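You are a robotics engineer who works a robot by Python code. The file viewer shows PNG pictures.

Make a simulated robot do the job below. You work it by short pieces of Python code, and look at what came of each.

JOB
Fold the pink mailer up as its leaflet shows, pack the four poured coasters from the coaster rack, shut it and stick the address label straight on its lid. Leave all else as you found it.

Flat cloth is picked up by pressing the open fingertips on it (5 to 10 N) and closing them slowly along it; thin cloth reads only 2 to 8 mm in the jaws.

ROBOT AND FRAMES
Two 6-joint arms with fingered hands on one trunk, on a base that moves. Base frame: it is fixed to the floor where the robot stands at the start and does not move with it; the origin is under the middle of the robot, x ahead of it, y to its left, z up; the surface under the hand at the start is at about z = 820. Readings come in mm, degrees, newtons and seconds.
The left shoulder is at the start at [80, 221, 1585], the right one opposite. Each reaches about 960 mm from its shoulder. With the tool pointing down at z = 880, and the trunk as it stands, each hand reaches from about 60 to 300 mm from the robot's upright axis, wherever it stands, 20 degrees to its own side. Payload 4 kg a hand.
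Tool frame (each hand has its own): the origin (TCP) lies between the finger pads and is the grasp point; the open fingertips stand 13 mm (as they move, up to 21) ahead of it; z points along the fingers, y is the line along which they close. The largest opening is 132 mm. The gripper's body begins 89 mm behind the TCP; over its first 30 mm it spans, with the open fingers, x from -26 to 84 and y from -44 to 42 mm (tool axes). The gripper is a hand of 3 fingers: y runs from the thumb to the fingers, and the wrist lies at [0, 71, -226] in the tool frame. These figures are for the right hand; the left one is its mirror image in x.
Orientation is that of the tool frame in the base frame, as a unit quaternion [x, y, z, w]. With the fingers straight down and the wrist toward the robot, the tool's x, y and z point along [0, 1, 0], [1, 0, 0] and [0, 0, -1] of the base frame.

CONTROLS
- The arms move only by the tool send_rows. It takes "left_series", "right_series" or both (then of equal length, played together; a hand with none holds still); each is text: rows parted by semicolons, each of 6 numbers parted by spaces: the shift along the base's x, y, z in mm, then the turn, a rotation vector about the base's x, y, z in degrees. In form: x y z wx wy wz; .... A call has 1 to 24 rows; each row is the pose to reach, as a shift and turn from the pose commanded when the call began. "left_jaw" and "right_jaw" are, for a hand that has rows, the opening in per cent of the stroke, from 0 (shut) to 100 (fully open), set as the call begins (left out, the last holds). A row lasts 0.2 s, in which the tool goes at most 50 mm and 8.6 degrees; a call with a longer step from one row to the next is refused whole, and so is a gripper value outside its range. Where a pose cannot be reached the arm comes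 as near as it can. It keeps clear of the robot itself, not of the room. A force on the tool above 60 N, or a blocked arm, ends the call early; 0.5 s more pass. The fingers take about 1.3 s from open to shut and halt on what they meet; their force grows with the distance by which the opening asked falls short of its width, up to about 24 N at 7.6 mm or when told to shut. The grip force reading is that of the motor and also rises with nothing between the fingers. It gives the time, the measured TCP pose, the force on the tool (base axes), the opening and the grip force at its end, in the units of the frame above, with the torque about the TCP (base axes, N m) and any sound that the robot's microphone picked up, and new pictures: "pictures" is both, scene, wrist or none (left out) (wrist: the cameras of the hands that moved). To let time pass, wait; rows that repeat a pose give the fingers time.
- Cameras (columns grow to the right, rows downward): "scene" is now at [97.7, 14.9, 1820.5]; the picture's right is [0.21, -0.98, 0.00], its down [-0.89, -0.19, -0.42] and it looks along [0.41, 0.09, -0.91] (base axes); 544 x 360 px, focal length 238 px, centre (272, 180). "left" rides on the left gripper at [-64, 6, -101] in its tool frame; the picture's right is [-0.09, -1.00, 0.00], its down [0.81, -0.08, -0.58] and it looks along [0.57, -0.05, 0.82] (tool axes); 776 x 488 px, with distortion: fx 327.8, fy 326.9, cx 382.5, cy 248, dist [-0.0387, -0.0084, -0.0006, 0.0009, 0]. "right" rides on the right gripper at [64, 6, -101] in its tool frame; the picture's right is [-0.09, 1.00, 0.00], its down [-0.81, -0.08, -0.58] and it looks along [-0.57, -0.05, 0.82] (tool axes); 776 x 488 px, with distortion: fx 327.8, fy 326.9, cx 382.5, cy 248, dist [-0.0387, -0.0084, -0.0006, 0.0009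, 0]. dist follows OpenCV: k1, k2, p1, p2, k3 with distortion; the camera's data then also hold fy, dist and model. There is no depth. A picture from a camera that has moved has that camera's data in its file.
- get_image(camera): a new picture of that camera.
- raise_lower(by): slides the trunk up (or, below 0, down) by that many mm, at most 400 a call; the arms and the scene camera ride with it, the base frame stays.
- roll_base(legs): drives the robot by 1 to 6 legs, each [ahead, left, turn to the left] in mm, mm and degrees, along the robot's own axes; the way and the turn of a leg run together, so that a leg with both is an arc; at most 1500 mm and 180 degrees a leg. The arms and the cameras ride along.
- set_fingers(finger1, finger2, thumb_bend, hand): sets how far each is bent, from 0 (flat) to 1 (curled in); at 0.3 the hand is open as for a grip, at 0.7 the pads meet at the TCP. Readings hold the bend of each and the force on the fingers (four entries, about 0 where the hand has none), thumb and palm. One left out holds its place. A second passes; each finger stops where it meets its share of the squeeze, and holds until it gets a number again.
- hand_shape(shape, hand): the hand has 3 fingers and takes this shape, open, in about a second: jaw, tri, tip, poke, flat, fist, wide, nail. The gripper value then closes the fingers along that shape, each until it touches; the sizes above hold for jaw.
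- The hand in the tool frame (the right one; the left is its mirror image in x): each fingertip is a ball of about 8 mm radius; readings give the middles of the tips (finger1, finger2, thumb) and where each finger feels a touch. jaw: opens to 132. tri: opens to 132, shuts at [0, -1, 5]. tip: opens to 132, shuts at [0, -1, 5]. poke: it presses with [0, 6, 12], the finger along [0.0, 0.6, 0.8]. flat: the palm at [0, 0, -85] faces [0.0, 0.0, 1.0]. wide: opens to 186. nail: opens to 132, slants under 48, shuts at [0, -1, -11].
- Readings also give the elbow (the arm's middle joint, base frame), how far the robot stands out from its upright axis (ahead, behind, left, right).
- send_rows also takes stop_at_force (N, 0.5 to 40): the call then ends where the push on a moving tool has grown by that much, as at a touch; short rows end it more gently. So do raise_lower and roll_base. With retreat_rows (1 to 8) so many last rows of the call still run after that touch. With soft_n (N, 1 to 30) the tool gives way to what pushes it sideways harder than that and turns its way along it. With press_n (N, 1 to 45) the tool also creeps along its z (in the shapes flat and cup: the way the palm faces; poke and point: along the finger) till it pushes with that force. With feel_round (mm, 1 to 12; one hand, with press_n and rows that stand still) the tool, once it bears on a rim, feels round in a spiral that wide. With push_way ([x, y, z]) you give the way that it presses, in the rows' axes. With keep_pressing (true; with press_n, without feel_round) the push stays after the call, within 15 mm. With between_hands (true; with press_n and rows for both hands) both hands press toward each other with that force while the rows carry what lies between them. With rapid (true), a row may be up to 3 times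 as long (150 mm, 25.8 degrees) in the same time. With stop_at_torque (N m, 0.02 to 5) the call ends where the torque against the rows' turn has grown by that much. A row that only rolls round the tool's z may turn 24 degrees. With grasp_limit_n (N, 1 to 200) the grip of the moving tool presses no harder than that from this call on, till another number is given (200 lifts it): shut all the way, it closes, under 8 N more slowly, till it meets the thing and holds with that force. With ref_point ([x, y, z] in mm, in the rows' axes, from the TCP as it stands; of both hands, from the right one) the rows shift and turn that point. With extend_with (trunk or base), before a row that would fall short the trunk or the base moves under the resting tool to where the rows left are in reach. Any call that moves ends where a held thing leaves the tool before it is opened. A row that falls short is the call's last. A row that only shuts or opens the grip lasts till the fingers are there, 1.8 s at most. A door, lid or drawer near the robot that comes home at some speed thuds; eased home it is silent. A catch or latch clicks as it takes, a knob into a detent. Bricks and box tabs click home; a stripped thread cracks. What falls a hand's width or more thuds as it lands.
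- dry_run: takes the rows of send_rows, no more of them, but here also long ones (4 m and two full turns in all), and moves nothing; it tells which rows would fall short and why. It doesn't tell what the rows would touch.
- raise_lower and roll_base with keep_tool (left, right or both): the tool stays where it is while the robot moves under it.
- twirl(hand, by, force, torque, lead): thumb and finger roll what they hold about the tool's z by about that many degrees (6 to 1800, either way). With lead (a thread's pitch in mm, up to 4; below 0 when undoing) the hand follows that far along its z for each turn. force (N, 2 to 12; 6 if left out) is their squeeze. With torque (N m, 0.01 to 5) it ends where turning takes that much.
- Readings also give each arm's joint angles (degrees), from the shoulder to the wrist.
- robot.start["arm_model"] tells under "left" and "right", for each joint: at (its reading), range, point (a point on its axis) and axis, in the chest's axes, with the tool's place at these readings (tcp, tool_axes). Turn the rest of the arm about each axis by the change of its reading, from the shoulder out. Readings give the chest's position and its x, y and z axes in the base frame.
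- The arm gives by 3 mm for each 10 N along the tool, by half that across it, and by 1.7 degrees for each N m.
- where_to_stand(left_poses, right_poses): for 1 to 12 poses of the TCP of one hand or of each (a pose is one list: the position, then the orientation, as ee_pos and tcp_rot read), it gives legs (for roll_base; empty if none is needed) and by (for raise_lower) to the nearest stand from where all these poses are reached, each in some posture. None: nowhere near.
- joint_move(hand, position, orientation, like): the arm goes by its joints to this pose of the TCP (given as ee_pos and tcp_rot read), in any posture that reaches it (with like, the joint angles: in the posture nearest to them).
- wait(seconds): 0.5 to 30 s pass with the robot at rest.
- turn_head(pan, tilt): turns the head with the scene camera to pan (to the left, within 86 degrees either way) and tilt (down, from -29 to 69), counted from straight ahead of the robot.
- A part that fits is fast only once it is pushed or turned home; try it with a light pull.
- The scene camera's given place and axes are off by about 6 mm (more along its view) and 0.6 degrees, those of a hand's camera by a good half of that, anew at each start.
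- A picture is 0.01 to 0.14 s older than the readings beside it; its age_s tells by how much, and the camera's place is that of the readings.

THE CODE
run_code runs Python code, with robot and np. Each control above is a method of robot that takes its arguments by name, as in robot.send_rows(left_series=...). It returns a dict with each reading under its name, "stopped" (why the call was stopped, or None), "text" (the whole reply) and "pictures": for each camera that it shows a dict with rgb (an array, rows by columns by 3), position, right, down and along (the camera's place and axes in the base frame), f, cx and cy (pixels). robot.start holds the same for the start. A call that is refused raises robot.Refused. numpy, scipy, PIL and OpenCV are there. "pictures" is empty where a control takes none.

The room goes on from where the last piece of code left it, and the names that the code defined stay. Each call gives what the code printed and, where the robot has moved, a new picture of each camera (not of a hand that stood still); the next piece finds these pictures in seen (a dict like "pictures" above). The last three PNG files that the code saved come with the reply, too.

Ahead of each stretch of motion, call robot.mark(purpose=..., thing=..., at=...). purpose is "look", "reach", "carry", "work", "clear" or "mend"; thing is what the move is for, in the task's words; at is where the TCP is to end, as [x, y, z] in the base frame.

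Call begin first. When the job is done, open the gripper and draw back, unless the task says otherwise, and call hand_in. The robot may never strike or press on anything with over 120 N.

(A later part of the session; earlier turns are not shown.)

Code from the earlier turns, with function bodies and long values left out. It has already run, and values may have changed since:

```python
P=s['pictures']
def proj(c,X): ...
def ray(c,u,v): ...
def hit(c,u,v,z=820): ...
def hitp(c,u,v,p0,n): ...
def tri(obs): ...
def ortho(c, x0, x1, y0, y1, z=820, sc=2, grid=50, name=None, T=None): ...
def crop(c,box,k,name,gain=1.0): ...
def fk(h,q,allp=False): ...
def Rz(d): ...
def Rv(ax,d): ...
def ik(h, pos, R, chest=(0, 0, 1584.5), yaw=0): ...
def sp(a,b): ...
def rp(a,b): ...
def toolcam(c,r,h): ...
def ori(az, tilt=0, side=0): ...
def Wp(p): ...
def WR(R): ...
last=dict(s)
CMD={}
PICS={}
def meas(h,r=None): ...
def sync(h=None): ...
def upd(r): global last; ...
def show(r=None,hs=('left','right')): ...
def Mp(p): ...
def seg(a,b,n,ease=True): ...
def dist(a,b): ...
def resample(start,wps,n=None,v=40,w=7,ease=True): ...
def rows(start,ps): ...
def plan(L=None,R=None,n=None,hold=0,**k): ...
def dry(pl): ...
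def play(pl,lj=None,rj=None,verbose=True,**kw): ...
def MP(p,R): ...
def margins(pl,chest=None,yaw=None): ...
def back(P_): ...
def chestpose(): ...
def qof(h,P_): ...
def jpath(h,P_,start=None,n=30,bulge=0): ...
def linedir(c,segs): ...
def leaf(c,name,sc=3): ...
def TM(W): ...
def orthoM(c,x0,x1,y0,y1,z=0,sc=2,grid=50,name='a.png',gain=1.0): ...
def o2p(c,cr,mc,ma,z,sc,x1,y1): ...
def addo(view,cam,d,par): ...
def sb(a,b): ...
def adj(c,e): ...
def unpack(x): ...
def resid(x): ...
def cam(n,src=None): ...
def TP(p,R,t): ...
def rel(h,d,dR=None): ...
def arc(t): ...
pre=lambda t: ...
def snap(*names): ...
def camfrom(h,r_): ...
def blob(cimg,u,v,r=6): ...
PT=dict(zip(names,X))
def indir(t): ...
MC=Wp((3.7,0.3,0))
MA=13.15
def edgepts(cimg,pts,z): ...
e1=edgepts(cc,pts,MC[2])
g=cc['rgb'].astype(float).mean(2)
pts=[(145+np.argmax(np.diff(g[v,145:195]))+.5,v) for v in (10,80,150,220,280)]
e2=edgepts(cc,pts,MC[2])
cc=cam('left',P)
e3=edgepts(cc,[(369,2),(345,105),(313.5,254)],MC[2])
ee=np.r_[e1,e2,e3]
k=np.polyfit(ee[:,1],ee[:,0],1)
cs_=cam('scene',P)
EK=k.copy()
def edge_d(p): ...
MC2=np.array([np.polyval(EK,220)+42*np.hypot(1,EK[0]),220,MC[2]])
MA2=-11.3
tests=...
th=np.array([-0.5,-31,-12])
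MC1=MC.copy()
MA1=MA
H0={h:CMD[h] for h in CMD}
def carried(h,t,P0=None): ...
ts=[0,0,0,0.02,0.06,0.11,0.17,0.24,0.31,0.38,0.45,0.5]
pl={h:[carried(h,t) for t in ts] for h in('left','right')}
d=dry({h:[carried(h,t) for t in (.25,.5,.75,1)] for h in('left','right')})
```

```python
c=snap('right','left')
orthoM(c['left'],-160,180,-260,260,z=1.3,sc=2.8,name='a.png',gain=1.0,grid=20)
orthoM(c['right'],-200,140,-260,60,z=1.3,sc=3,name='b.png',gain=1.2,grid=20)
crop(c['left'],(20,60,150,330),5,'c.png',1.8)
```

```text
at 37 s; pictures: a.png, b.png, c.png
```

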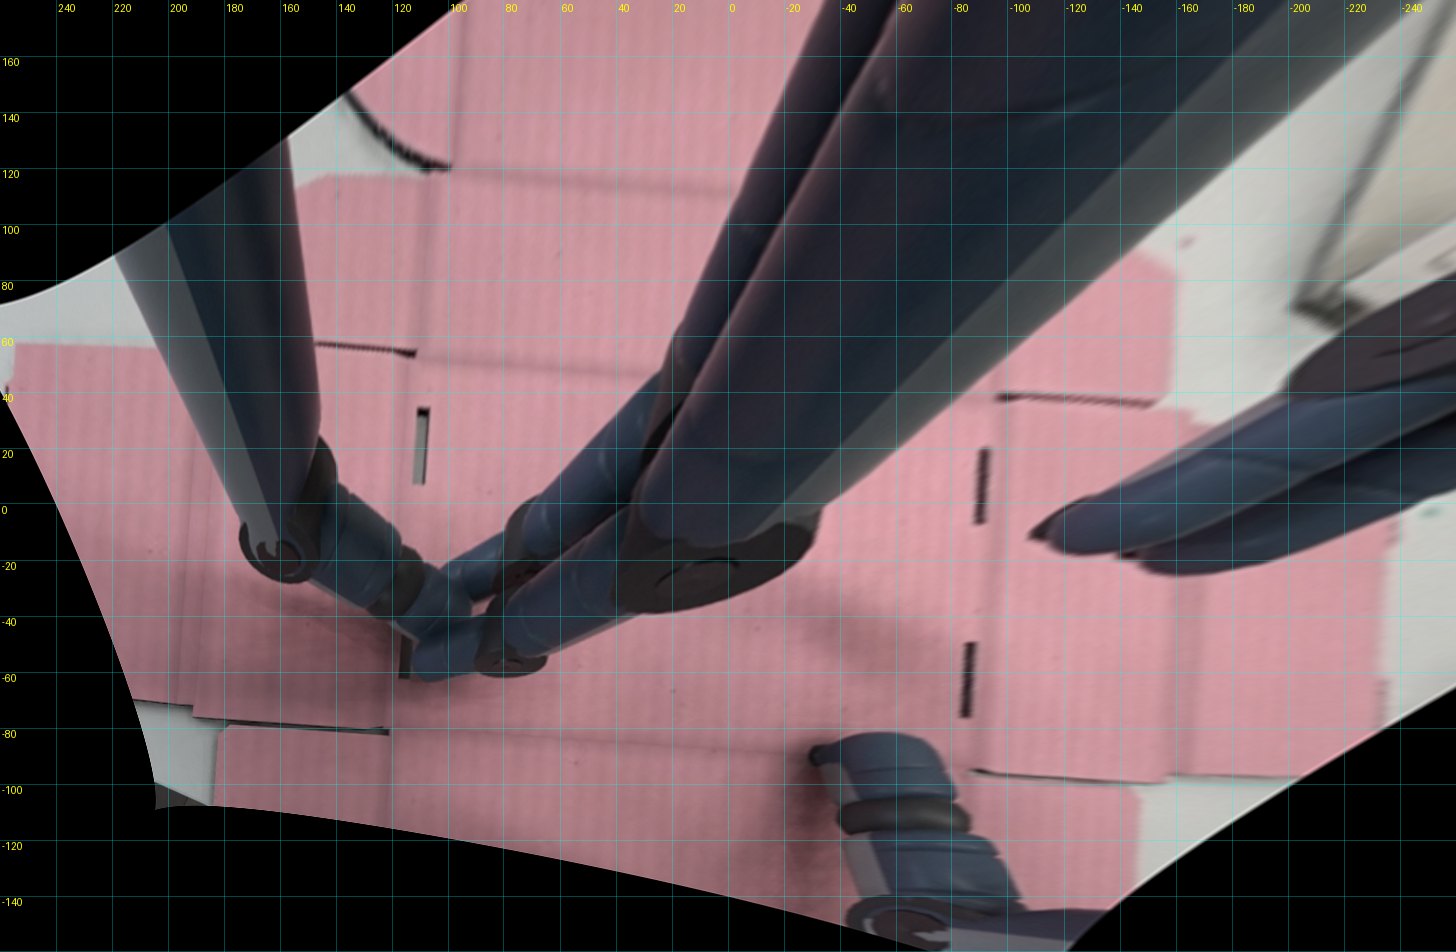

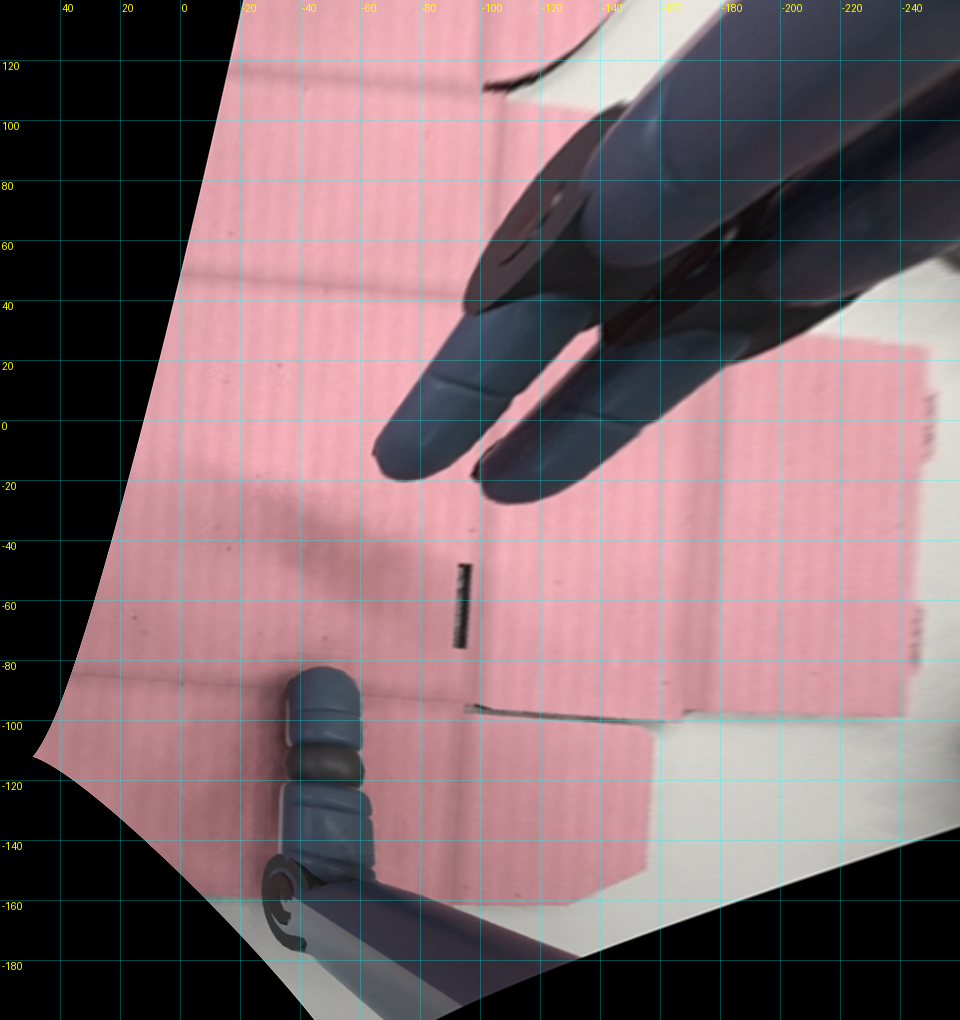

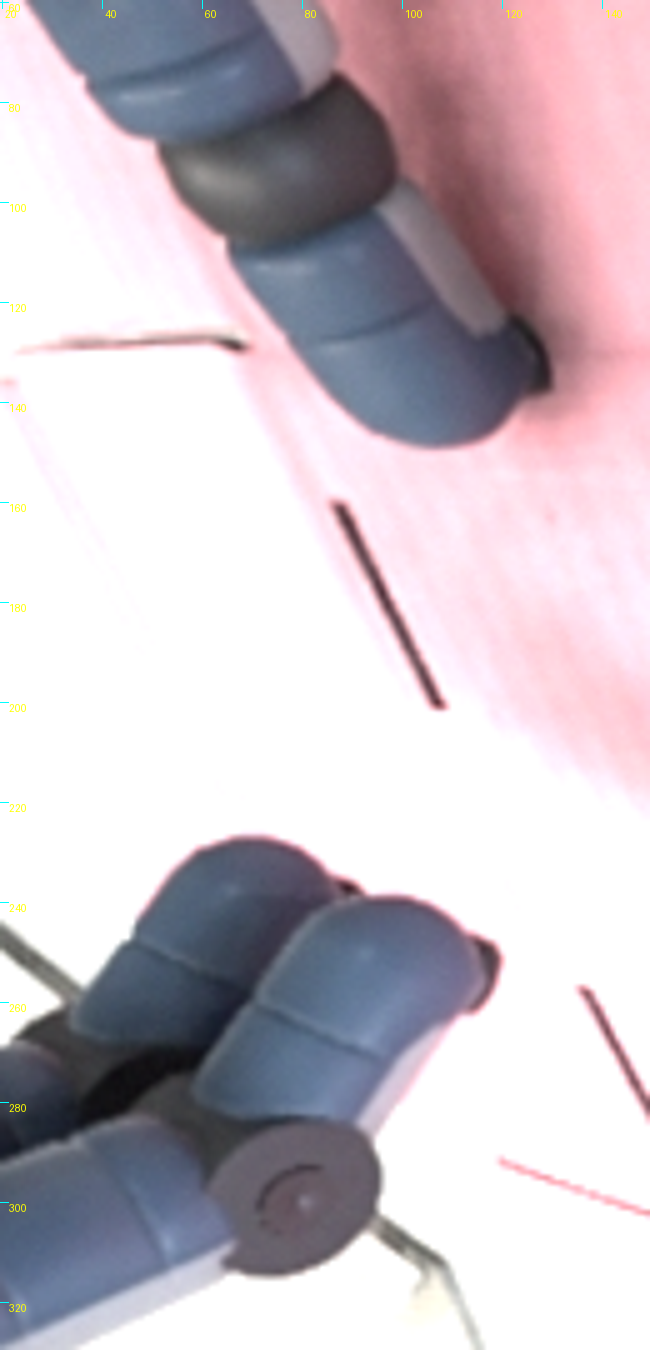

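```python
MC=Wp((-20,8,0));MA=MA-4.25;sync()
def MP2(p,R): return (MC2+Rz(MA2)@np.array(p,float),Rz(MA2)@R)
Lw=[rel('left',(0,-3,22)),MP((0,40,45),ori(-90,10)),MP((0,5,19),ori(-90,0))]
Rw=[rel('right',(-5,-3,25)),MP2((-135,-85,55),ori(0,45))]
pl=plan(L=Lw,R=Rw,v=25,w=4,hold=1);margins(pl);d=dry(pl)
MC1=MC.copy();MA1=MA;H0={'left':Lw[-1]};margins({'left':[carried('left',t) for t in (0,.5,1)]})
if 'every row is in reach' in d['text']:
    robot.mark(purpose='mend',thing='pink mailer, floor',at=list(Lw[-1][0]))
    r=play(pl,lj=78)
```

```text
left [24, 22, 21, 19, 17, 14, 12, 11, 11, 11, 11, 11, 11]
right [20, 18, 19, 20, 22, 23, 24, 25, 26, 26, 26, 25, 25]
every row is in reach
left fingertips at the last pose, as now bent (base frame): [[533.0, 190.0, 834.0], [556.0, 195.0, 834.0], [544.0, 194.0, 836.0]]
right fingertips at the last pose, as now bent (base frame): [[302.0, 171.0, 901.0], [298.0, 148.0, 901.0], [258.0, 168.0, 859.0]]
left [11, 11, 14]
t 41.3 stopped: None
  left W [541.5 193.7 837.9] M [-5.9  4.  15.6] err [-5.7 -1.9 -3.4] 0.5deg F [0.4 0.3 2.8] open 102.5 grip 0.0 [0.0, 2.8, 0.1, 0.0, 0.1, 0.0]
     tipsM [array([-18.1, -55.5,  10.3]), array([  6.8, -56.6,  10.3]), array([-6.5, 65.3, 12.1])] q [ -34.   22.    0.   57.  -32. -104.  -54.]
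  right W [284.5 162.5 872. ] M [-264.6   13.    49.7] err [-6.3 -0.6 -5.3] 0.3deg F [-0.3  0.5  0.3] open 42.7 grip 0.0 [0.1, 0.0, 0.0, 0.0, 0.1, 0.1]
     tipsM [array([-248.4,   19.4,   78.8]), array([-255.7,   -2. ,   79. ]), array([-293.6,   23.4,   36.5])] q [-80. -18.   0. 106.  -5. -89.  98.]
   ["left joints allow a turn about the tool's z of: [110.0, -230.0]", "right joints allow a turn about the tool's z of: [60.0, -40.0]"]
at 41 s; pictures: scene, right, left
```

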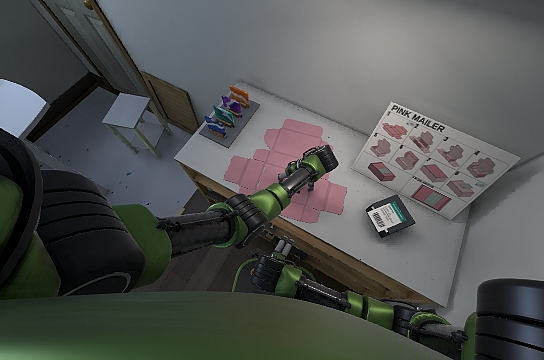

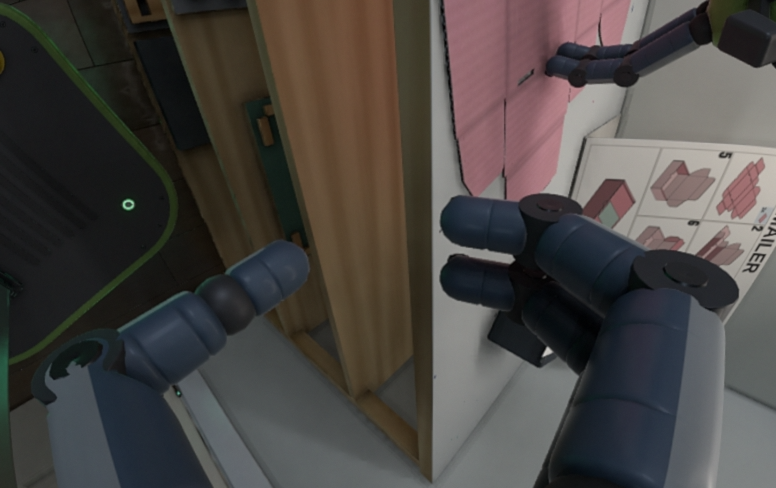

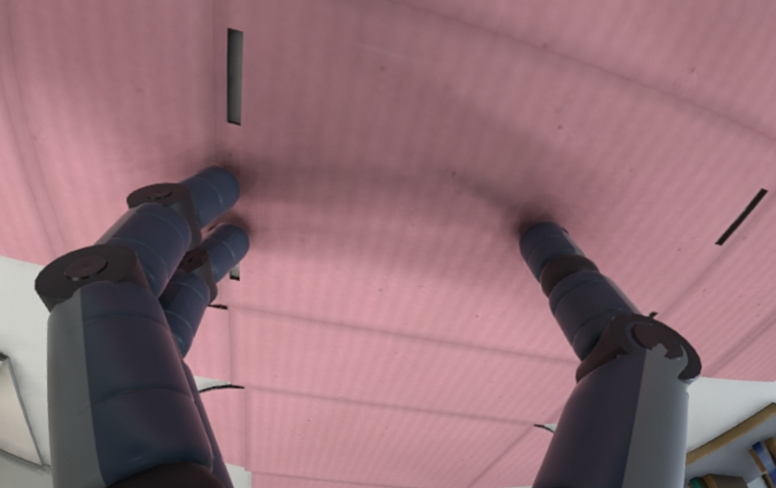

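```python
def play(pl,lj=None,rj=None,verbose=True,**kw):
    n=len(next(iter(pl.values())));nc=int(np.ceil(n/24));per=int(np.ceil(n/nc))
    for i in range(0,n,per):
        a={h+'_series':rows(CMD[h],p[i:i+per]) for h,p in pl.items()}
        if i==0:
            if lj is not None:a['left_jaw']=lj
            if rj is not None:a['right_jaw']=rj
        r=upd(robot.send_rows(**a,**kw))
        for h,p in pl.items():
            CMD[h]=p[i:i+per][-1]
            if r['stopped'] or 'soft_n' in kw: sync(h)
            elif 'press_n' in kw:
                w=np.array(kw.get('push_way',CMD[h][1][:,2]),float);w/=np.linalg.norm(w)
                CMD[h]=(CMD[h][0]+w*((meas(h)[0]-CMD[h][0])@w-0.3*np.array(r[h+'_force'])@w),CMD[h][1])
        if r['stopped']: break
    if verbose: show(r,tuple(pl))
    return r
sync()
p,R=CMD['left'];H0={'left':(p,Rv(Rz(MA)@[1,0,0],-0.8)@R)}
print([Mp(H0['left'][0]+H0['left'][1]@t) for t in last['left_fingertips']])
ts=[0,0,0,0]+list(0.5*np.arange(1,15)/14+0.25*(1-np.cos(np.pi*np.arange(1,15)/14)))+[1]
pl={'left':[carried('left',t) for t in ts]};d=dry(pl)
if 'every row is in reach' in d['text']:
    robot.mark(purpose='carry',thing='pink mailer, slide to the bench edge',at=list(carried('left',1)[0]))
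    r=play(pl,press_n=12,push_way=[0,0,-1])
    MC=MC2.copy();MA=MA2;show(r)
    c=snap('right','left')
    orthoM(c['left'],-160,180,-260,260,z=1.3,sc=2.8,name='a.png',gain=1.0,grid=20)
    orthoM(c['right'],-160,180,-280,60,z=1.3,sc=3,name='b.png',gain=1.2,grid=20)
```

```text
[array([-18.1, -55.5,  11.2]), array([  6.8, -56.6,  11.2]), array([-6.5, 65.3, 11.2])]
every row is in reach
left fingertips at the last pose, as now bent (base frame): [[414.0, 170.0, 832.0], [437.0, 165.0, 832.0], [450.0, 286.0, 832.0]]
t 45.7 stopped: None
  left W [437.9 224.9 835.7] M [-103.4   50.9   13.4] err [ 3.1 -0.2  3.4] 0.6deg F [ 3.3 -1.7 11.3] open 100.8 grip 0.6 [1.7, 2.9, 0.0, 0.0, 6.4, 0.0]
     tipsM [array([-135.8,   -0.4,    8.9]), array([-112.2,   -8.5,    8.7]), array([-83.5, 106.7,   7.8])] q [ -40.   -0.    0.   86.  -37. -101.  -70.]
   ["left joints allow a turn about the tool's z of: [90.0, -30.0]"]
t 45.7 stopped: None
  left W [437.9 224.9 835.7] M [-2.8  4.4 13.4] err [ 3.1 -0.2  3.4] 0.6deg F [ 3.7 -0.5 11.3] open 100.8 grip 0.6 [1.7, 2.9, 0.0, 0.0, 6.4, 0.0]
     tipsM [array([-15.5, -54.9,   8.9]), array([  9.4, -54.3,   8.7]), array([-3.4, 63.7,  7.8])] q [ -40.   -0.    0.   86.  -37. -101.  -70.]
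  right W [287.5 160.9 872.4] M [-137.8  -87.8   50.1] err [ 3.  -1.6  0.4] 0.0deg F [0.2 0.4 0.7] open 42.7 grip 0.0 [0.0, 0.0, 0.0, 0.0, 0.0, 0.1]
     tipsM [array([-124.8,  -76.2,   79.2]), array([-124.3,  -98.8,   79.4]), array([-168.6,  -88. ,   36.9])] q [-80. -18.   0. 106.  -5. -89.  97.]
   ["left joints allow a turn about the tool's z of: [90.0, -30.0]"]
at 46 s; pictures: scene, left, a.png, b.png
```

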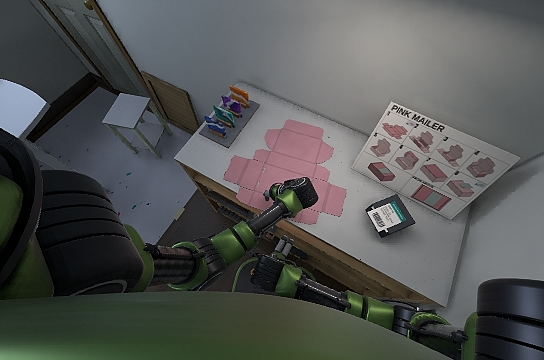

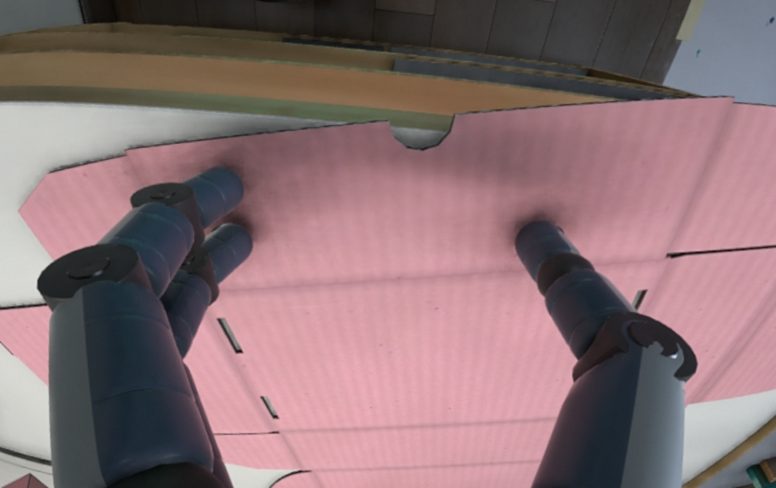

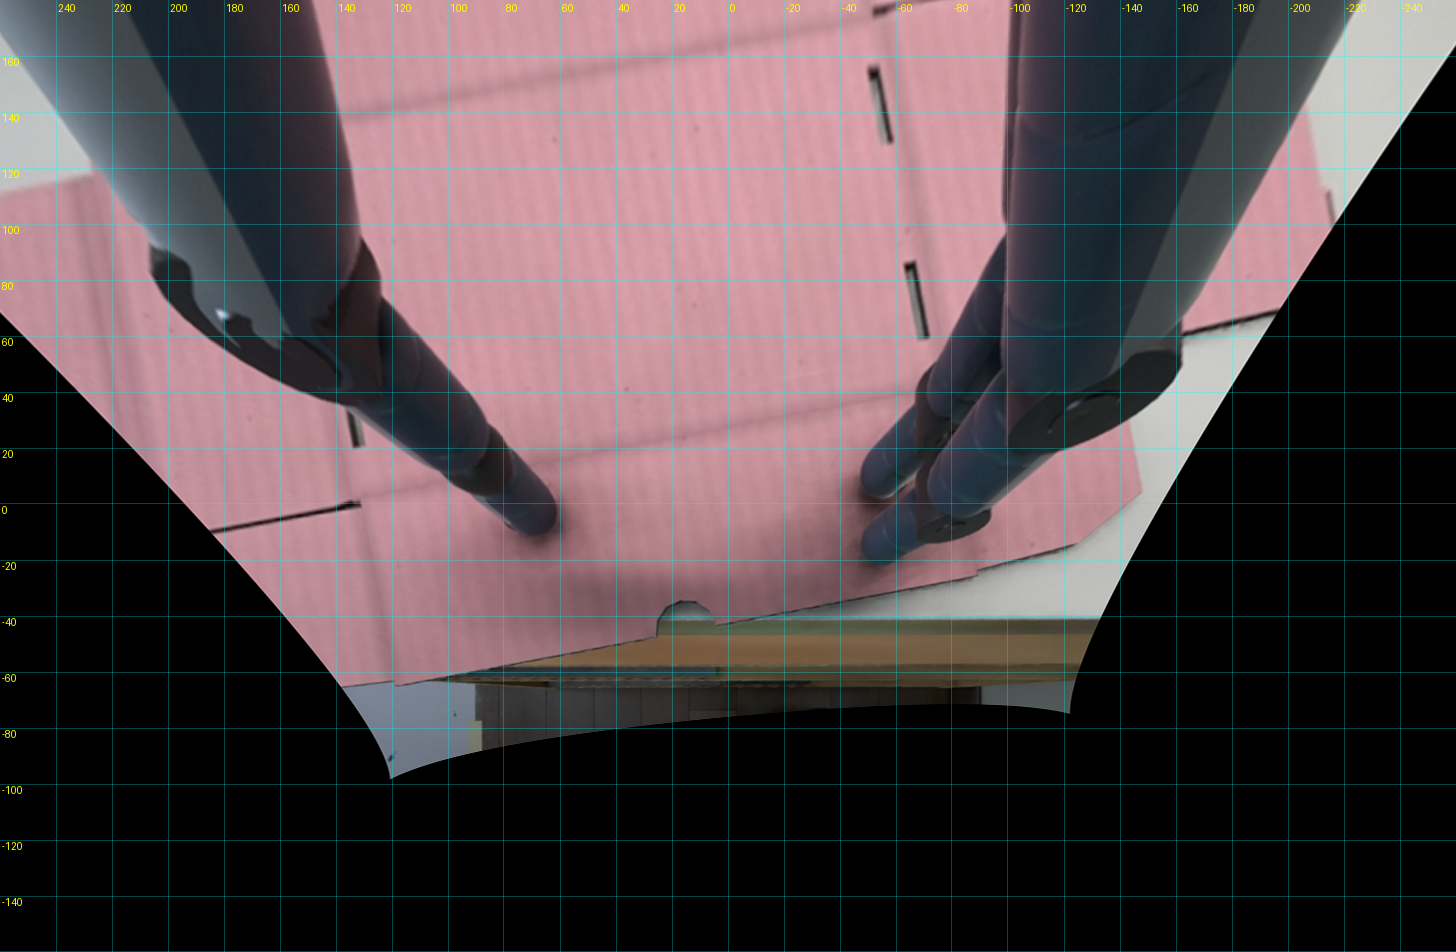

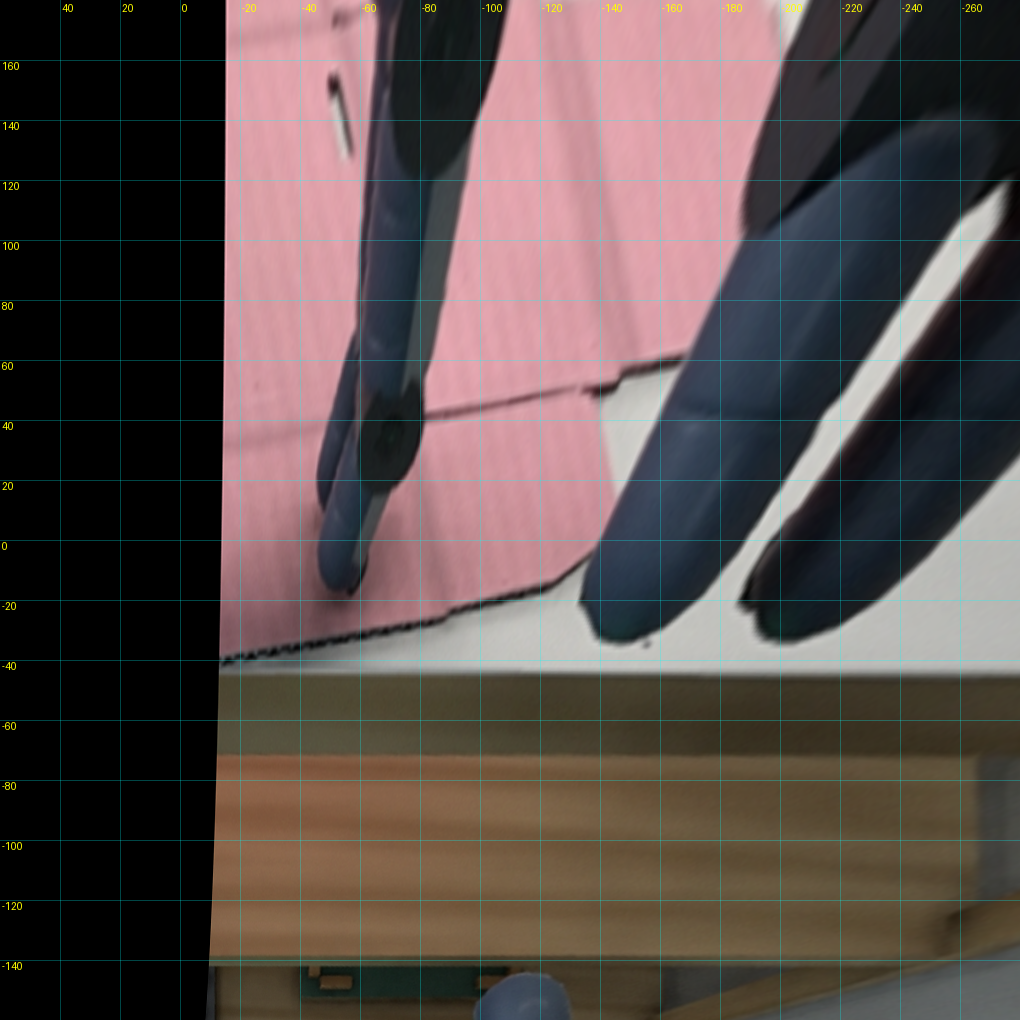

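```python
MC=Wp((88.3,39.3,0));MA=MA+10.15;print(MC,MA,[round(edge_d(Wp((-136,y,0))),1) for y in (60,80,92,105)])
# rough hand model (tool frame, right hand), by jaw opening
JO=[0,39,132]
FD=np.array([[20,-9],[41.5,-16],[67,-22]]);FP=np.array([[35.6,-40.7],[49.4,-48.4],[55,-53.4]])
TD=np.array([[-19,-10],[-39.3,-14.7],[-73,-18.6]]);TPP=np.array([[-42,-38],[-55,-46.8],[-60.6,-53.3]])
def hand_pts(h,op,shape='jaw'):
    it=lambda A:np.array([np.interp(op,JO,A[:,i]) for i in (0,1)])
    ft=np.array([op/2+8,5]);tt=np.array([-op/2-9,4]);fd,fp,td,tp=it(FD),it(FP),it(TD),it(TPP)
    if shape=='nail' and op<60:
        e=(op-43)/2;ft=np.array([30+e,-11.3]);fd=np.array([50.7+e*.9,-20.3+e*-.1]);fp=np.array([63.6+e*.6,-54.4-e*.3]);tt=np.array([-31-e,-12]);td=np.array([-47.5-e*.95,-27.4]);tp=np.array([-70-e*.6,-56.8-e*.3])
    S=[]
    def ch(a,b,ra,rb,tag,n=5):
        for t in np.linspace(0,1,n): S.append((np.array(a,float)*(1-t)+np.array(b,float)*t,ra+(rb-ra)*t,tag))
    for x in (12,-12):
        ch([x,*ft],[x,*fd],8,9.5,'f_dist',4);ch([x,*fd],[x,*fp],9.5,11.5,'f_mid');ch([x,*fp],[x,32,-106],11.5,12,'f_prox')
    ch([0,*tt],[0,*td],8,9.5,'t_dist',4);ch([0,*td],[0,*tp],9.5,13,'t_mid');ch([0,*tp],[0,-30,-102],13,14,'t_prox')
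    ch([0,-18,-113],[0,18,-113],29,29,'palm',3);ch([0,0,-140],[0,71,-226],34,50,'wrist')
    ch([66,6,-104],[40,6,-130],20,13,'cam',3)
    m=np.array([-1 if h=='left' else 1,1,1])
    return np.array([a*m for a,_,_ in S]),np.array([b for _,b,_ in S]),[t for _,_,t in S]
def body(h,P_,op,shape='jaw',arm=True):
    X,r_,tg=hand_pts(h,op,shape);W=P_[0]+X@P_[1].T
    if arm:
        try:
            q=qof(h,P_);c_,y=chestpose();pts=fk(h,q,True)[2];a,b=c_+Rz(y)@pts[5],c_+Rz(y)@pts[4]
            W=np.r_[W,[a+(b-a)*t for t in (.25,.5,.75,1,1.3)]];r_=np.r_[r_,[42,36,36,42,50]];tg=tg+['arm']*5
        except Exception: pass
    return W,r_,tg
def gap2(PL,PR,ol,orr,sl='jaw',sr='jaw'):
    a,ra,ta=body('left',PL,ol,sl);b,rb,tb=body('right',PR,orr,sr)
    D=np.linalg.norm(a[:,None]-b[None],axis=2)-ra[:,None]-rb[None];i,j=np.unravel_index(D.argmin(),D.shape);return round(D.min()),ta[i],tb[j]
def low(h,P_,op,shape='jaw'):
    W,r_,tg=body(h,P_,op,shape,False);z=W[:,2]-r_-MC[2];return round(z.min(),1),tg[z.argmin()]
thj=np.array([0,-29.2,4.1])
CMD['right']=meas('right')
Lw=[rel('left',(0,5,45)),TP((-150,85,75),ori(-30,35),thj),TP((-175,92,15),ori(0,52),thj),TP((-160,92,-14),ori(0,56),thj)]
Rw=[rel('right',(0,-15,10)),MP((-120,-130,95),ori(40,40)),MP((-30,-60,70),ori(85,27)),MP((0,-25,22),ori(90,22))]
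pl=plan(L=Lw,R=Rw,v=30,w=6,hold=1);margins(pl);d=dry(pl)
print([gap2(a,b,50,30,'jaw','nail') for a,b in zip(pl['left'],pl['right'])])
print([low('left',a,60)[0] for a in pl['left']]);print([low('right',a,20)[0] for a in pl['right']])
```

```text
[534.1 241.2 822.3] -1.1500000000000004 [np.float64(-14.1), np.float64(-17.7), np.float64(-19.8), np.float64(-22.1)]
left [13, 11, 9, 8, 8, 7, 7, 7, 7, 7, 8, 9, 10, 11, 13, 16, 23, 29, 30, 31, 31, 30, 31, 32, 32]
right [25, 25, 25, 25, 25, 25, 25, 24, 23, 22, 20, 18, 16, 14, 13, 12, 11, 11, 11, 11, 13, 15, 17, 19, 19]
every row is in reach
left fingertips at the last pose, as now bent (base frame): [[427.0, 324.0, 880.0], [427.0, 348.0, 880.0], [361.0, 338.0, 783.0]]
right fingertips at the last pose, as now bent (base frame): [[522.0, 241.0, 865.0], [546.0, 241.0, 865.0], [533.0, 184.0, 843.0]]
[(31, 'arm', 'wrist'), (38, 'arm', 'wrist'), (46, 'arm', 'wrist'), (54, 'arm', 'wrist'), (65, 'arm', 'wrist'), (64, 'f_mid', 'f_dist'), (63, 'f_mid', 'f_dist'), (66, 'f_mid', 'f_dist'), (72, 'f_mid', 'f_dist'), (80, 'f_mid', 'f_dist'), (92, 'f_mid', 'f_dist'), (98, 'f_mid', 'f_dist'), (97, 'f_dist', 'f_dist'), (98, 'f_dist', 'f_dist'), (101, 'f_dist', 'f_dist'), (103, 'f_dist', 'f_dist'), (106, 'f_dist', 'f_dist'), (109, 'f_dist', 'f_dist'), (114, 'f_dist', 'f_dist'), (120, 'f_dist', 'f_dist'), (122, 'f_dist', 'f_dist'), (125, 'f_dist', 'f_dist'), (121, 'f_dist', 'f_dist'), (117, 'f_dist', 'f_dist'), (117, 'f_dist', 'f_dist')]
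[np.float64(13.0), np.float64(31.1), np.float64(43.0), np.float64(44.2), np.float64(45.4), np.float64(46.6), np.float64(47.9), np.float64(49.2), np.float64(50.6), np.float64(52.0), np.float64(53.5), np.float64(55.1), np.float64(56.8), np.float64(58.6), np.float64(60.5), np.float64(55.9), np.float64(44.9), np.float64(34.5), np.float64(24.7), np.float64(15.8), np.float64(7.7), np.float64(0.4), np.float64(-15.1), np.float64(-30.1), np.float64(-30.1)]
[np.float64(33.7), np.float64(37.6), np.float64(40.2), np.float64(43.1), np.float64(46.3), np.float64(49.8), np.float64(53.4), np.float64(57.3), np.float64(61.3), np.float64(65.4), np.float64(69.6), np.float64(70.3), np.float64(67.4), np.float64(64.7), np.float64(61.9), np.float64(59.3), np.float64(56.8), np.float64(54.4), np.float64(52.2), np.float64(50.1), np.float64(37.5), np.float64(24.6), np.float64(13.1), np.float64(3.2), np.float64(3.2)]
at 46 s; pictures: scene
```

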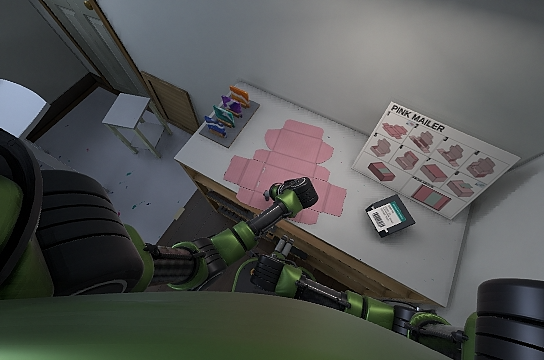

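```python
Rw[-1]=MP((0,-25,14),ori(90,22))
pl=plan(L=Lw,R=Rw,v=34,w=6.5,n=23,hold=1)
print(max(dist(a,b)[1] for h in pl for a,b in zip(pl[h][:-1],pl[h][1:])))
robot.mark(purpose='reach',thing='pink mailer, floor and front wall',at=list(Lw[-1][0]))
r=play(pl,lj=30,rj=0)
sync();print(r['right_fingertips'],r['left_fingertips'])
```

```text
6.892206011194636
t 46.7 stopped: stopped in row 3 (left hand): the held thing left the tool; the commanded pose is now the measured one
  left W [434.5 229.8 851.2] M [-99.4 -13.4  28.9] err [0. 0. 0.] 0.0deg F [-0.   0.1 -0.7] open 36.6 grip 24.2 [0.1, 0.0, 0.0, 0.0, 0.1, 0.1]
     tipsM [array([-115.8,  -36.5,   25.4]), array([-92.7, -40.9,  25.4]), array([-95.7,   8.5,  26.4])] q [ -39.   -1.    0.   90.  -37. -103.  -72.]
  right W [288.4 148.9 880.2] M [-243.8  -97.2   57.9] err [0. 0. 0.] 0.0deg F [ 0.1 -0.4  0.7] open 15.8 grip 0.0 [0.0, 0.1, 0.0, 0.0, 0.0, 0.1]
     tipsM [array([-238.3,  -86. ,   77.3]), array([-241.5, -109.2,   76.7]), array([-264. ,  -93.8,   54.2])] q [-79. -20.   0. 109.  -5. -90.  96.]
   ["left joints allow a turn about the tool's z of: [90.0, -20.0]", "right joints allow a turn about the tool's z of: [60.0, -40.0]", 'stopped in row 3 (left hand): the held thing left the tool; the commanded pose is now the measured one']
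[[11.9, 16.3, -11.2], [-11.5, 16.2, -10.3], [0.1, -17.1, -11.9]] [[-12.1, 25.6, 3.8], [11.5, 25.8, 3.6], [-0.3, -22.2, 2.3]]
at 47 s; pictures: scene, right, left
```

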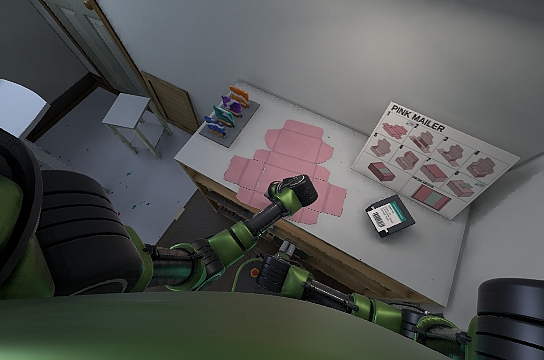

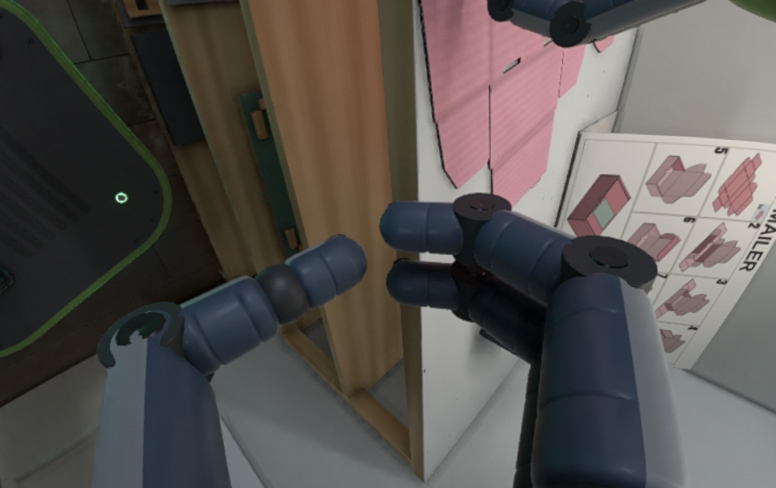

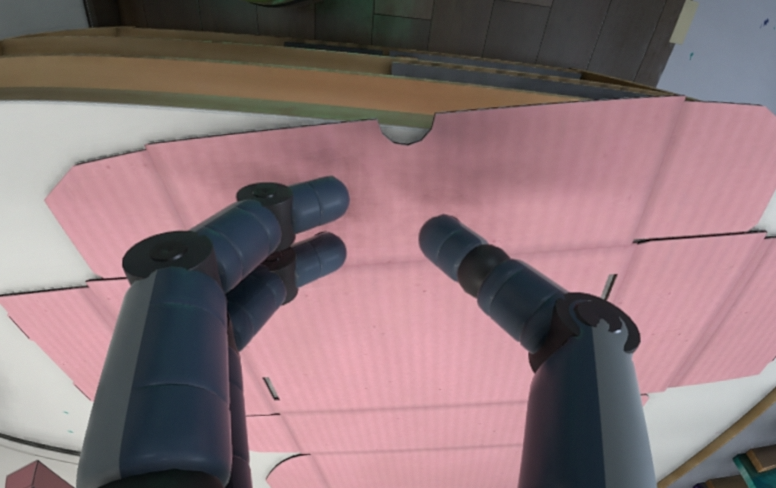

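```python
pl=plan(L=Lw[1:],R=Rw[1:],v=34,w=6.5,n=20,hold=1)
print(max(dist(a,b)[1] for h in pl for a,b in zip(pl[h][:-1],pl[h][1:])),min(gap2(a,b,40,10,'jaw','nail') for a,b in zip(pl['left'],pl['right'])))
r=play(pl,lj=30,rj=0)
sync();print(r['right_fingertips'],r['left_fingertips'])
```

```text
7.383841336606194 (44, 'arm', 'wrist')
t 53.0 stopped: None
  left W [389.9 336.4 837.6] M [-146.1   92.3   15.3] err [1.  0.2 2.8] 0.2deg F [-0.8  0.5  1. ] open 39.4 grip 0.0 [0.0, 0.0, 0.1, 0.0, 0.1, 0.1]
     tipsM [array([-126.6,   80.4,   35.5]), array([-126.3,  104.4,   35.6]), array([-159.4,   91.4,  -11.8])] q [-17. -34.   0. 105.  -3. -56.  11.]
  right W [531.  214.6 834. ] M [ -2.6 -26.7  11.7] err [-2.6 -1.6 -2.3] 0.4deg F [ 0.5  0.  -0.6] open 0.1 grip 24.6 [0.0, 0.0, 0.0, 0.0, 0.0, 0.0]
     tipsM [array([-14.4, -28. ,  23.3]), array([  9.7, -27.5,  23.2]), array([ -2.8, -34.8,  23.2])] q [-30.  14.   0.  70. -14. -95. -53.]
   ["left joints allow a turn about the tool's z of: [180.0, -60.0]", "right joints allow a turn about the tool's z of: [240.0, -110.0]"]
[[11.9, 3.1, -11.2], [-12.2, 3.6, -11.0], [0.3, -3.2, -13.7]] [[-11.9, 27.7, 4.8], [12.1, 27.9, 5.0], [-0.8, -29.9, 4.2]]
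at 54 s; pictures: scene, right, left
```

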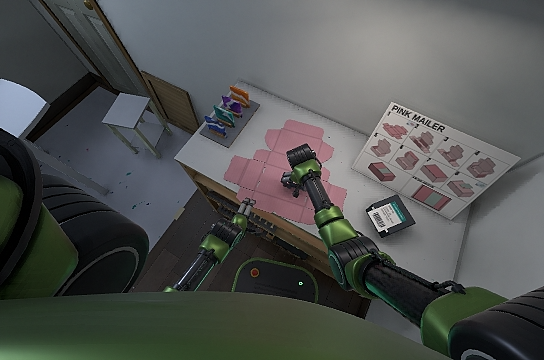

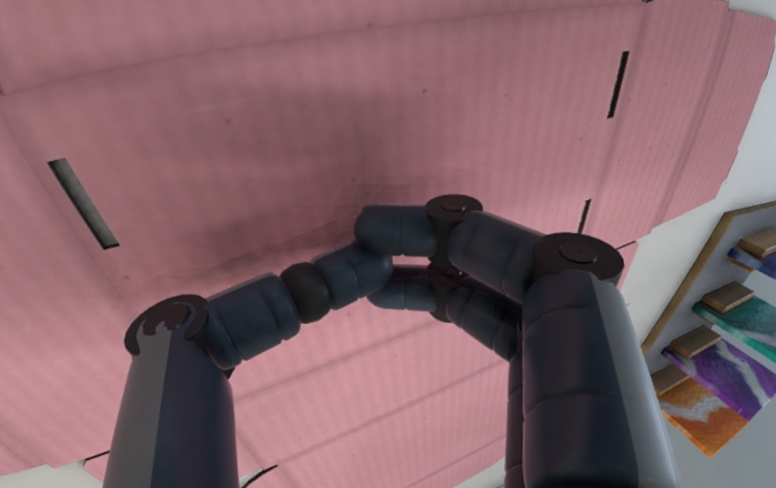

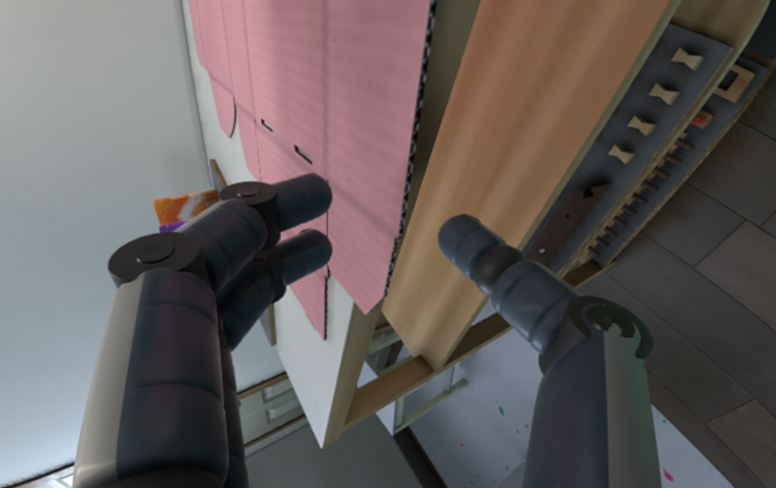

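```python
def rest():
    g=robot.get_image(camera='scene')
    if 'left_ee_pos' in g: upd(g)
    return g
g=rest();print([k_ for k_ in g.keys()][:6]);show(last)
sync()
thj=np.array([-0.5,-29.8,4.2])
def fw_pt(t,r_,y): t=np.radians(t);return (-67.5-r_*np.cos(t)-8.7*np.sin(t),y,0.7+r_*np.sin(t)-8.7*np.cos(t))
RL=ori(0,56)
robot.mark(purpose='reach',thing='pink mailer, floor and front wall',at=list(TP((-129,95,-12),RL,thj)[0]))
r=play(plan(L=[TP((-129,95,-12),RL,thj)],R=[rel('right',(2,0,-11))],n=4))
robot.mark(purpose='work',thing='pink mailer, hold the floor down',at=list(CMD['right'][0]))
r=play({'right':[CMD['right']]*3},press_n=25,push_way=[0,0,-1],keep_pressing=True)
robot.mark(purpose='work',thing='pink mailer, front wall',at=list(TP(fw_pt(45,52,88),RL,thj)[0]))
r=play(plan(L=[TP(fw_pt(t,r_,y),RL,thj) for t,r_,y in ((0,61.5,95),(15,61,95),(30,55,92),(45,52,88))],v=9,hold=3));show(r,('right',))
```

```text
['stopped', 'text', 'taken', 'pictures']
t 53.0 stopped: None
  left W [389.9 336.4 837.6] M [-146.1   92.3   15.3] err [0. 0. 0.] 0.0deg F [-0.8  0.5  1. ] open 39.4 grip 0.0 [0.0, 0.0, 0.1, 0.0, 0.1, 0.1]
     tipsM [array([-126.6,   80.4,   35.5]), array([-126.3,  104.4,   35.6]), array([-159.4,   91.4,  -11.8])] q [-17. -34.   0. 105.  -3. -56.  11.]
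  right W [531.  214.6 834. ] M [ -2.6 -26.7  11.7] err [0. 0. 0.] 0.0deg F [ 0.5  0.  -0.6] open 0.1 grip 24.6 [0.0, 0.0, 0.0, 0.0, 0.0, 0.0]
     tipsM [array([-14.4, -28. ,  23.3]), array([  9.7, -27.5,  23.2]), array([ -2.8, -34.8,  23.2])] q [-30.  14.   0.  70. -14. -95. -53.]
   ["left joints allow a turn about the tool's z of: [180.0, -60.0]", "right joints allow a turn about the tool's z of: [240.0, -110.0]"]
t 57.6 stopped: None
  left W [421.  337.8 837.3] M [-115.    94.3   15. ] err [ 0.8 -1.2 -0.1] 0.2deg F [-0.4  0.2  0. ] open 39.4 grip 0.1 [0.0, 0.1, 0.1, 0.1, 0.2, 0.0]
     tipsM [array([-95.5,  82.4,  35.2]), array([-95.2, 106.4,  35.3]), array([-128.3,   93.5,  -12.1])] q [-14. -30.   0. 104.  -2. -58.   8.]
  right W [534.5 215.4 825.4] M [  0.9 -25.8   3.1] err [1.5 0.8 2.4] 0.2deg F [ 0.3  0.2 -0.3] open 0.1 grip 23.8 [0.0, 0.0, 0.0, 0.0, 0.0, 0.1]
     tipsM [array([-10.9, -27.2,  14.7]), array([ 13.2, -26.6,  14.6]), array([  0.7, -34. ,  14.6])] q [-30.  14.   0.  68. -14. -93. -52.]
   ["left joints allow a turn about the tool's z of: [180.0, -70.0]", "right joints allow a turn about the tool's z of: [240.0, -110.0]"]
t 59.2 stopped: None
  right W [534.8 217.3 817.8] M [  1.2 -23.9  -4.5] err [1.8 2.7 6.1] 0.5deg F [-4.5  2.1 20.5] open 0.1 grip 23.5 [0.0, 0.1, 0.1, 0.0, 0.0, 0.0]
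     tipsM [array([-10.7, -26.6,   9.5]), array([ 14.1, -28.2,   9.1]), array([  1.8, -30.7,  10. ])] q [-30.  15.   0.  65. -14. -91. -52.]
   ["right joints allow a turn about the tool's z of: [240.0, -110.0]"]
t 61.6 stopped: None
  left W [434.  332.6 878.9] M [-101.9   89.3   56.6] err [-4.7  0.9 -1.8] 0.3deg F [-3.1  2.6 -4.7] open 39.7 grip 0.0 [0.0, 0.0, 0.1, 0.0, 4.7, 0.0]
     tipsM [array([-82.3,  77.4,  76.8]), array([-82.1, 101.4,  76.9]), array([-114.4,   90.1,   31.6])] q [-16. -30.   0. 110.  -3. -65.   9.]
   ["left joints allow a turn about the tool's z of: [180.0, -160.0]"]
t 61.6 stopped: None
  right W [535.2 218.9 817. ] M [  1.5 -22.3  -5.3] err [2.2 4.3 5.4] 0.5deg F [-2.1  2.  24.4] open 0.1 grip 23.9 [0.0, 0.1, 0.0, 0.0, 0.0, 0.0]
     tipsM [array([-10.6, -26.1,   9.4]), array([ 13.3, -26.4,   8.5]), array([  1.8, -27.3,  10.3])] q [-30.  16.   0.  64. -14. -91. -52.]
   ["left joints allow a turn about the tool's z of: [180.0, -160.0]"]
at 62 s; pictures: scene, right, left
```

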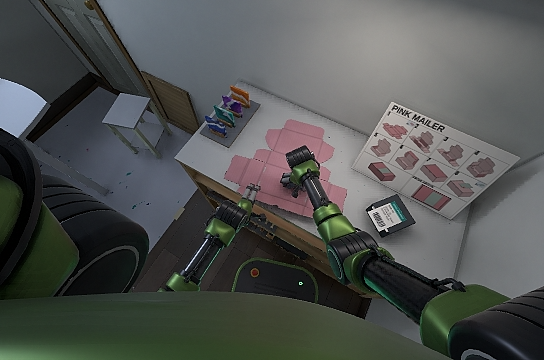

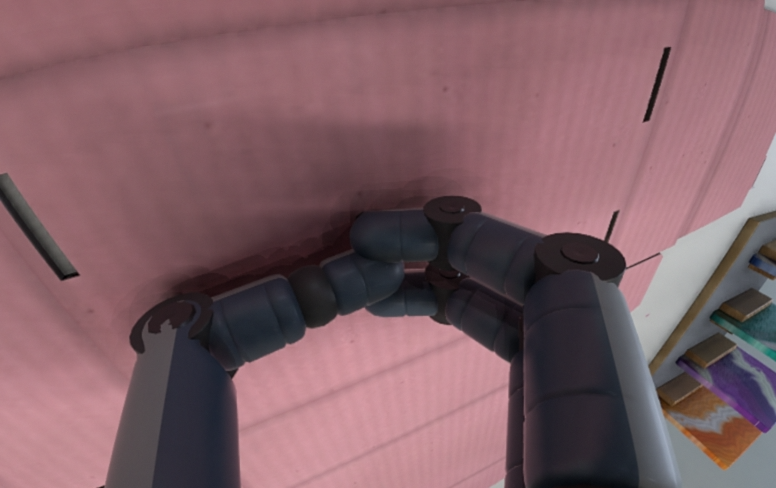

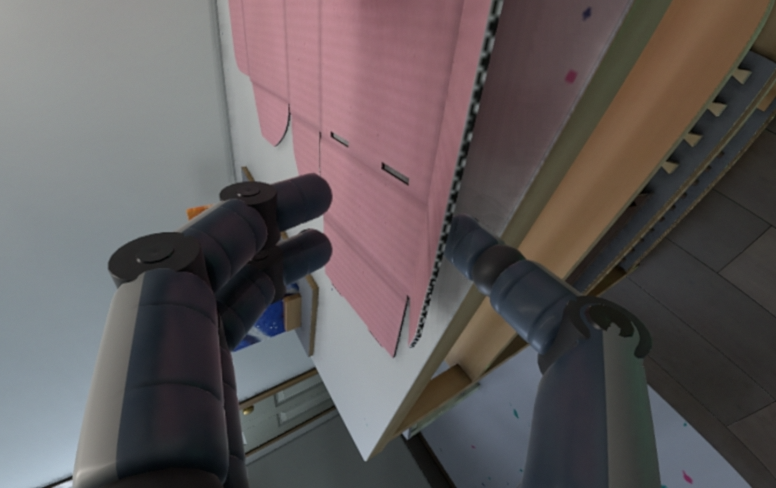

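```python
W_=[TP(fw_pt(t,r_,y),RL,thj) for t,r_,y in ((60,54,80),(75,55,70),(90,56,62),(100,56,60),(110,56,60))]
print([gap2(a,meas('right'),40,0,'jaw','nail') for a in W_])
pl=plan(L=W_,v=9,hold=3);margins(pl)
robot.mark(purpose='work',thing='pink mailer, front wall',at=list(W_[-1][0]))
if min(gap2(a,meas('right'),40,0,'jaw','nail')[0] for a in W_)>12:
    r=play(pl);show(r,('right',))
```

```text
[(72, 'f_dist', 'f_mid'), (61, 'f_dist', 'f_mid'), (52, 'f_dist', 'f_mid'), (47, 'f_dist', 'f_prox'), (44, 'f_dist', 'f_prox')]
left [36, 36, 35, 35, 35, 36, 36, 37, 38, 38, 38, 38]
t 64.5 stopped: None
  left W [487.5 300.1 906.3] M [-47.8  57.9  84. ] err [-4.5 -2.5  0.6] 0.2deg F [-2.4  0.5  2. ] open 40.1 grip 0.0 [0.0, 0.1, 0.0, 0.0, 3.7, 0.0]
     tipsM [array([-28.2,  46. , 104.2]), array([-28. ,  70. , 104.3]), array([-61.1,  57.9,  60.1])] q [-20. -22.   0. 110.  -4. -73.  14.]
   ["left joints allow a turn about the tool's z of: [190.0, -150.0]"]
t 64.5 stopped: None
  right W [535.2 218.9 816.9] M [  1.5 -22.3  -5.4] err [2.2 4.3 5.2] 0.6deg F [-1.1  2.7 23.2] open 0.1 grip 23.9 [0.0, 0.1, 0.1, 0.1, 0.0, 0.0]
     tipsM [array([-10.6, -26.1,   9.3]), array([ 13.3, -26.4,   8.4]), array([  1.8, -27.3,  10.2])] q [-30.  16.   0.  64. -14. -91. -52.]
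   ["left joints allow a turn about the tool's z of: [190.0, -150.0]"]
at 65 s; pictures: scene, left
```

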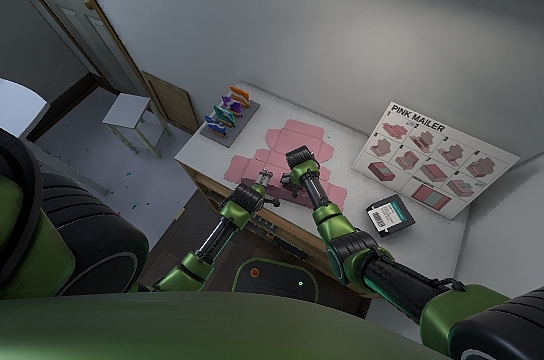

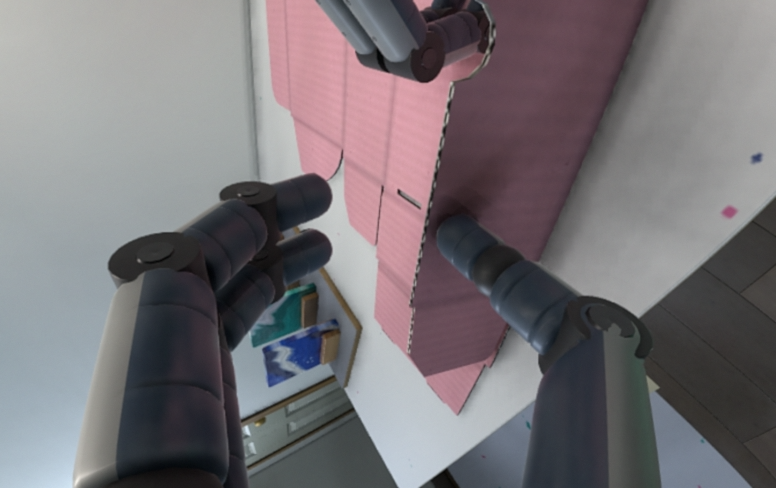

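```python
def cyl_angle(c,u,v,H,axis,d0,L):
    # angle of a panel's far edge seen at pixel (u,v); hinge point H, axis, flat direction d0 (mailer frame)
    o=Mp(c['position'])-np.array(H,float);d=Rz(-MA)@ray(c,u,v);a=np.array(axis,float)
    op=o-a*(o@a);dp=d-a*(d@a);ts=np.roots([dp@dp,2*op@dp,op@op-L*L]);out=[]
    for t in np.real(ts):
        x=o+d*t;out.append((round(float(np.degrees(np.arctan2(x[2],x@np.array(d0,float)))),1),round(float(x@a),1)))
    return out
c=snap('left');print([cyl_angle(c['left'],u,v,(-67.5,0,.7),(0,1,0),(-1,0,0),68.5) for u,v in ((452,84),(412,307))])
robot.mark(purpose='work',thing='pink mailer, front wall',at=list(TP(fw_pt(68,54,60),RL,thj)[0]))
r=play(plan(L=[TP(fw_pt(t,55,60),RL,thj) for t in (95,80,68)],v=10,hold=2))
```

```text
[[(170.5, 12.6), (101.0, 3.1)], [(174.5, 172.0), (98.7, 90.4)]]
t 66.9 stopped: None
  left W [451.1 302.5 897. ] M [-84.2  59.6  74.7] err [-1.2 -0.9 -0.8] 0.2deg F [-1.6 -0.3  0.9] open 37.3 grip 0.0 [0.1, 0.0, 0.1, 0.0, 1.3, 0.0]
     tipsM [array([-64.7,  47.7,  94.9]), array([-64.4,  71.7,  95. ]), array([-96.5,  59.8,  48.2])] q [-23. -27.   0. 112.  -4. -70.  16.]
   ["left joints allow a turn about the tool's z of: [190.0, -150.0]"]
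at 67 s; pictures: scene, left
```

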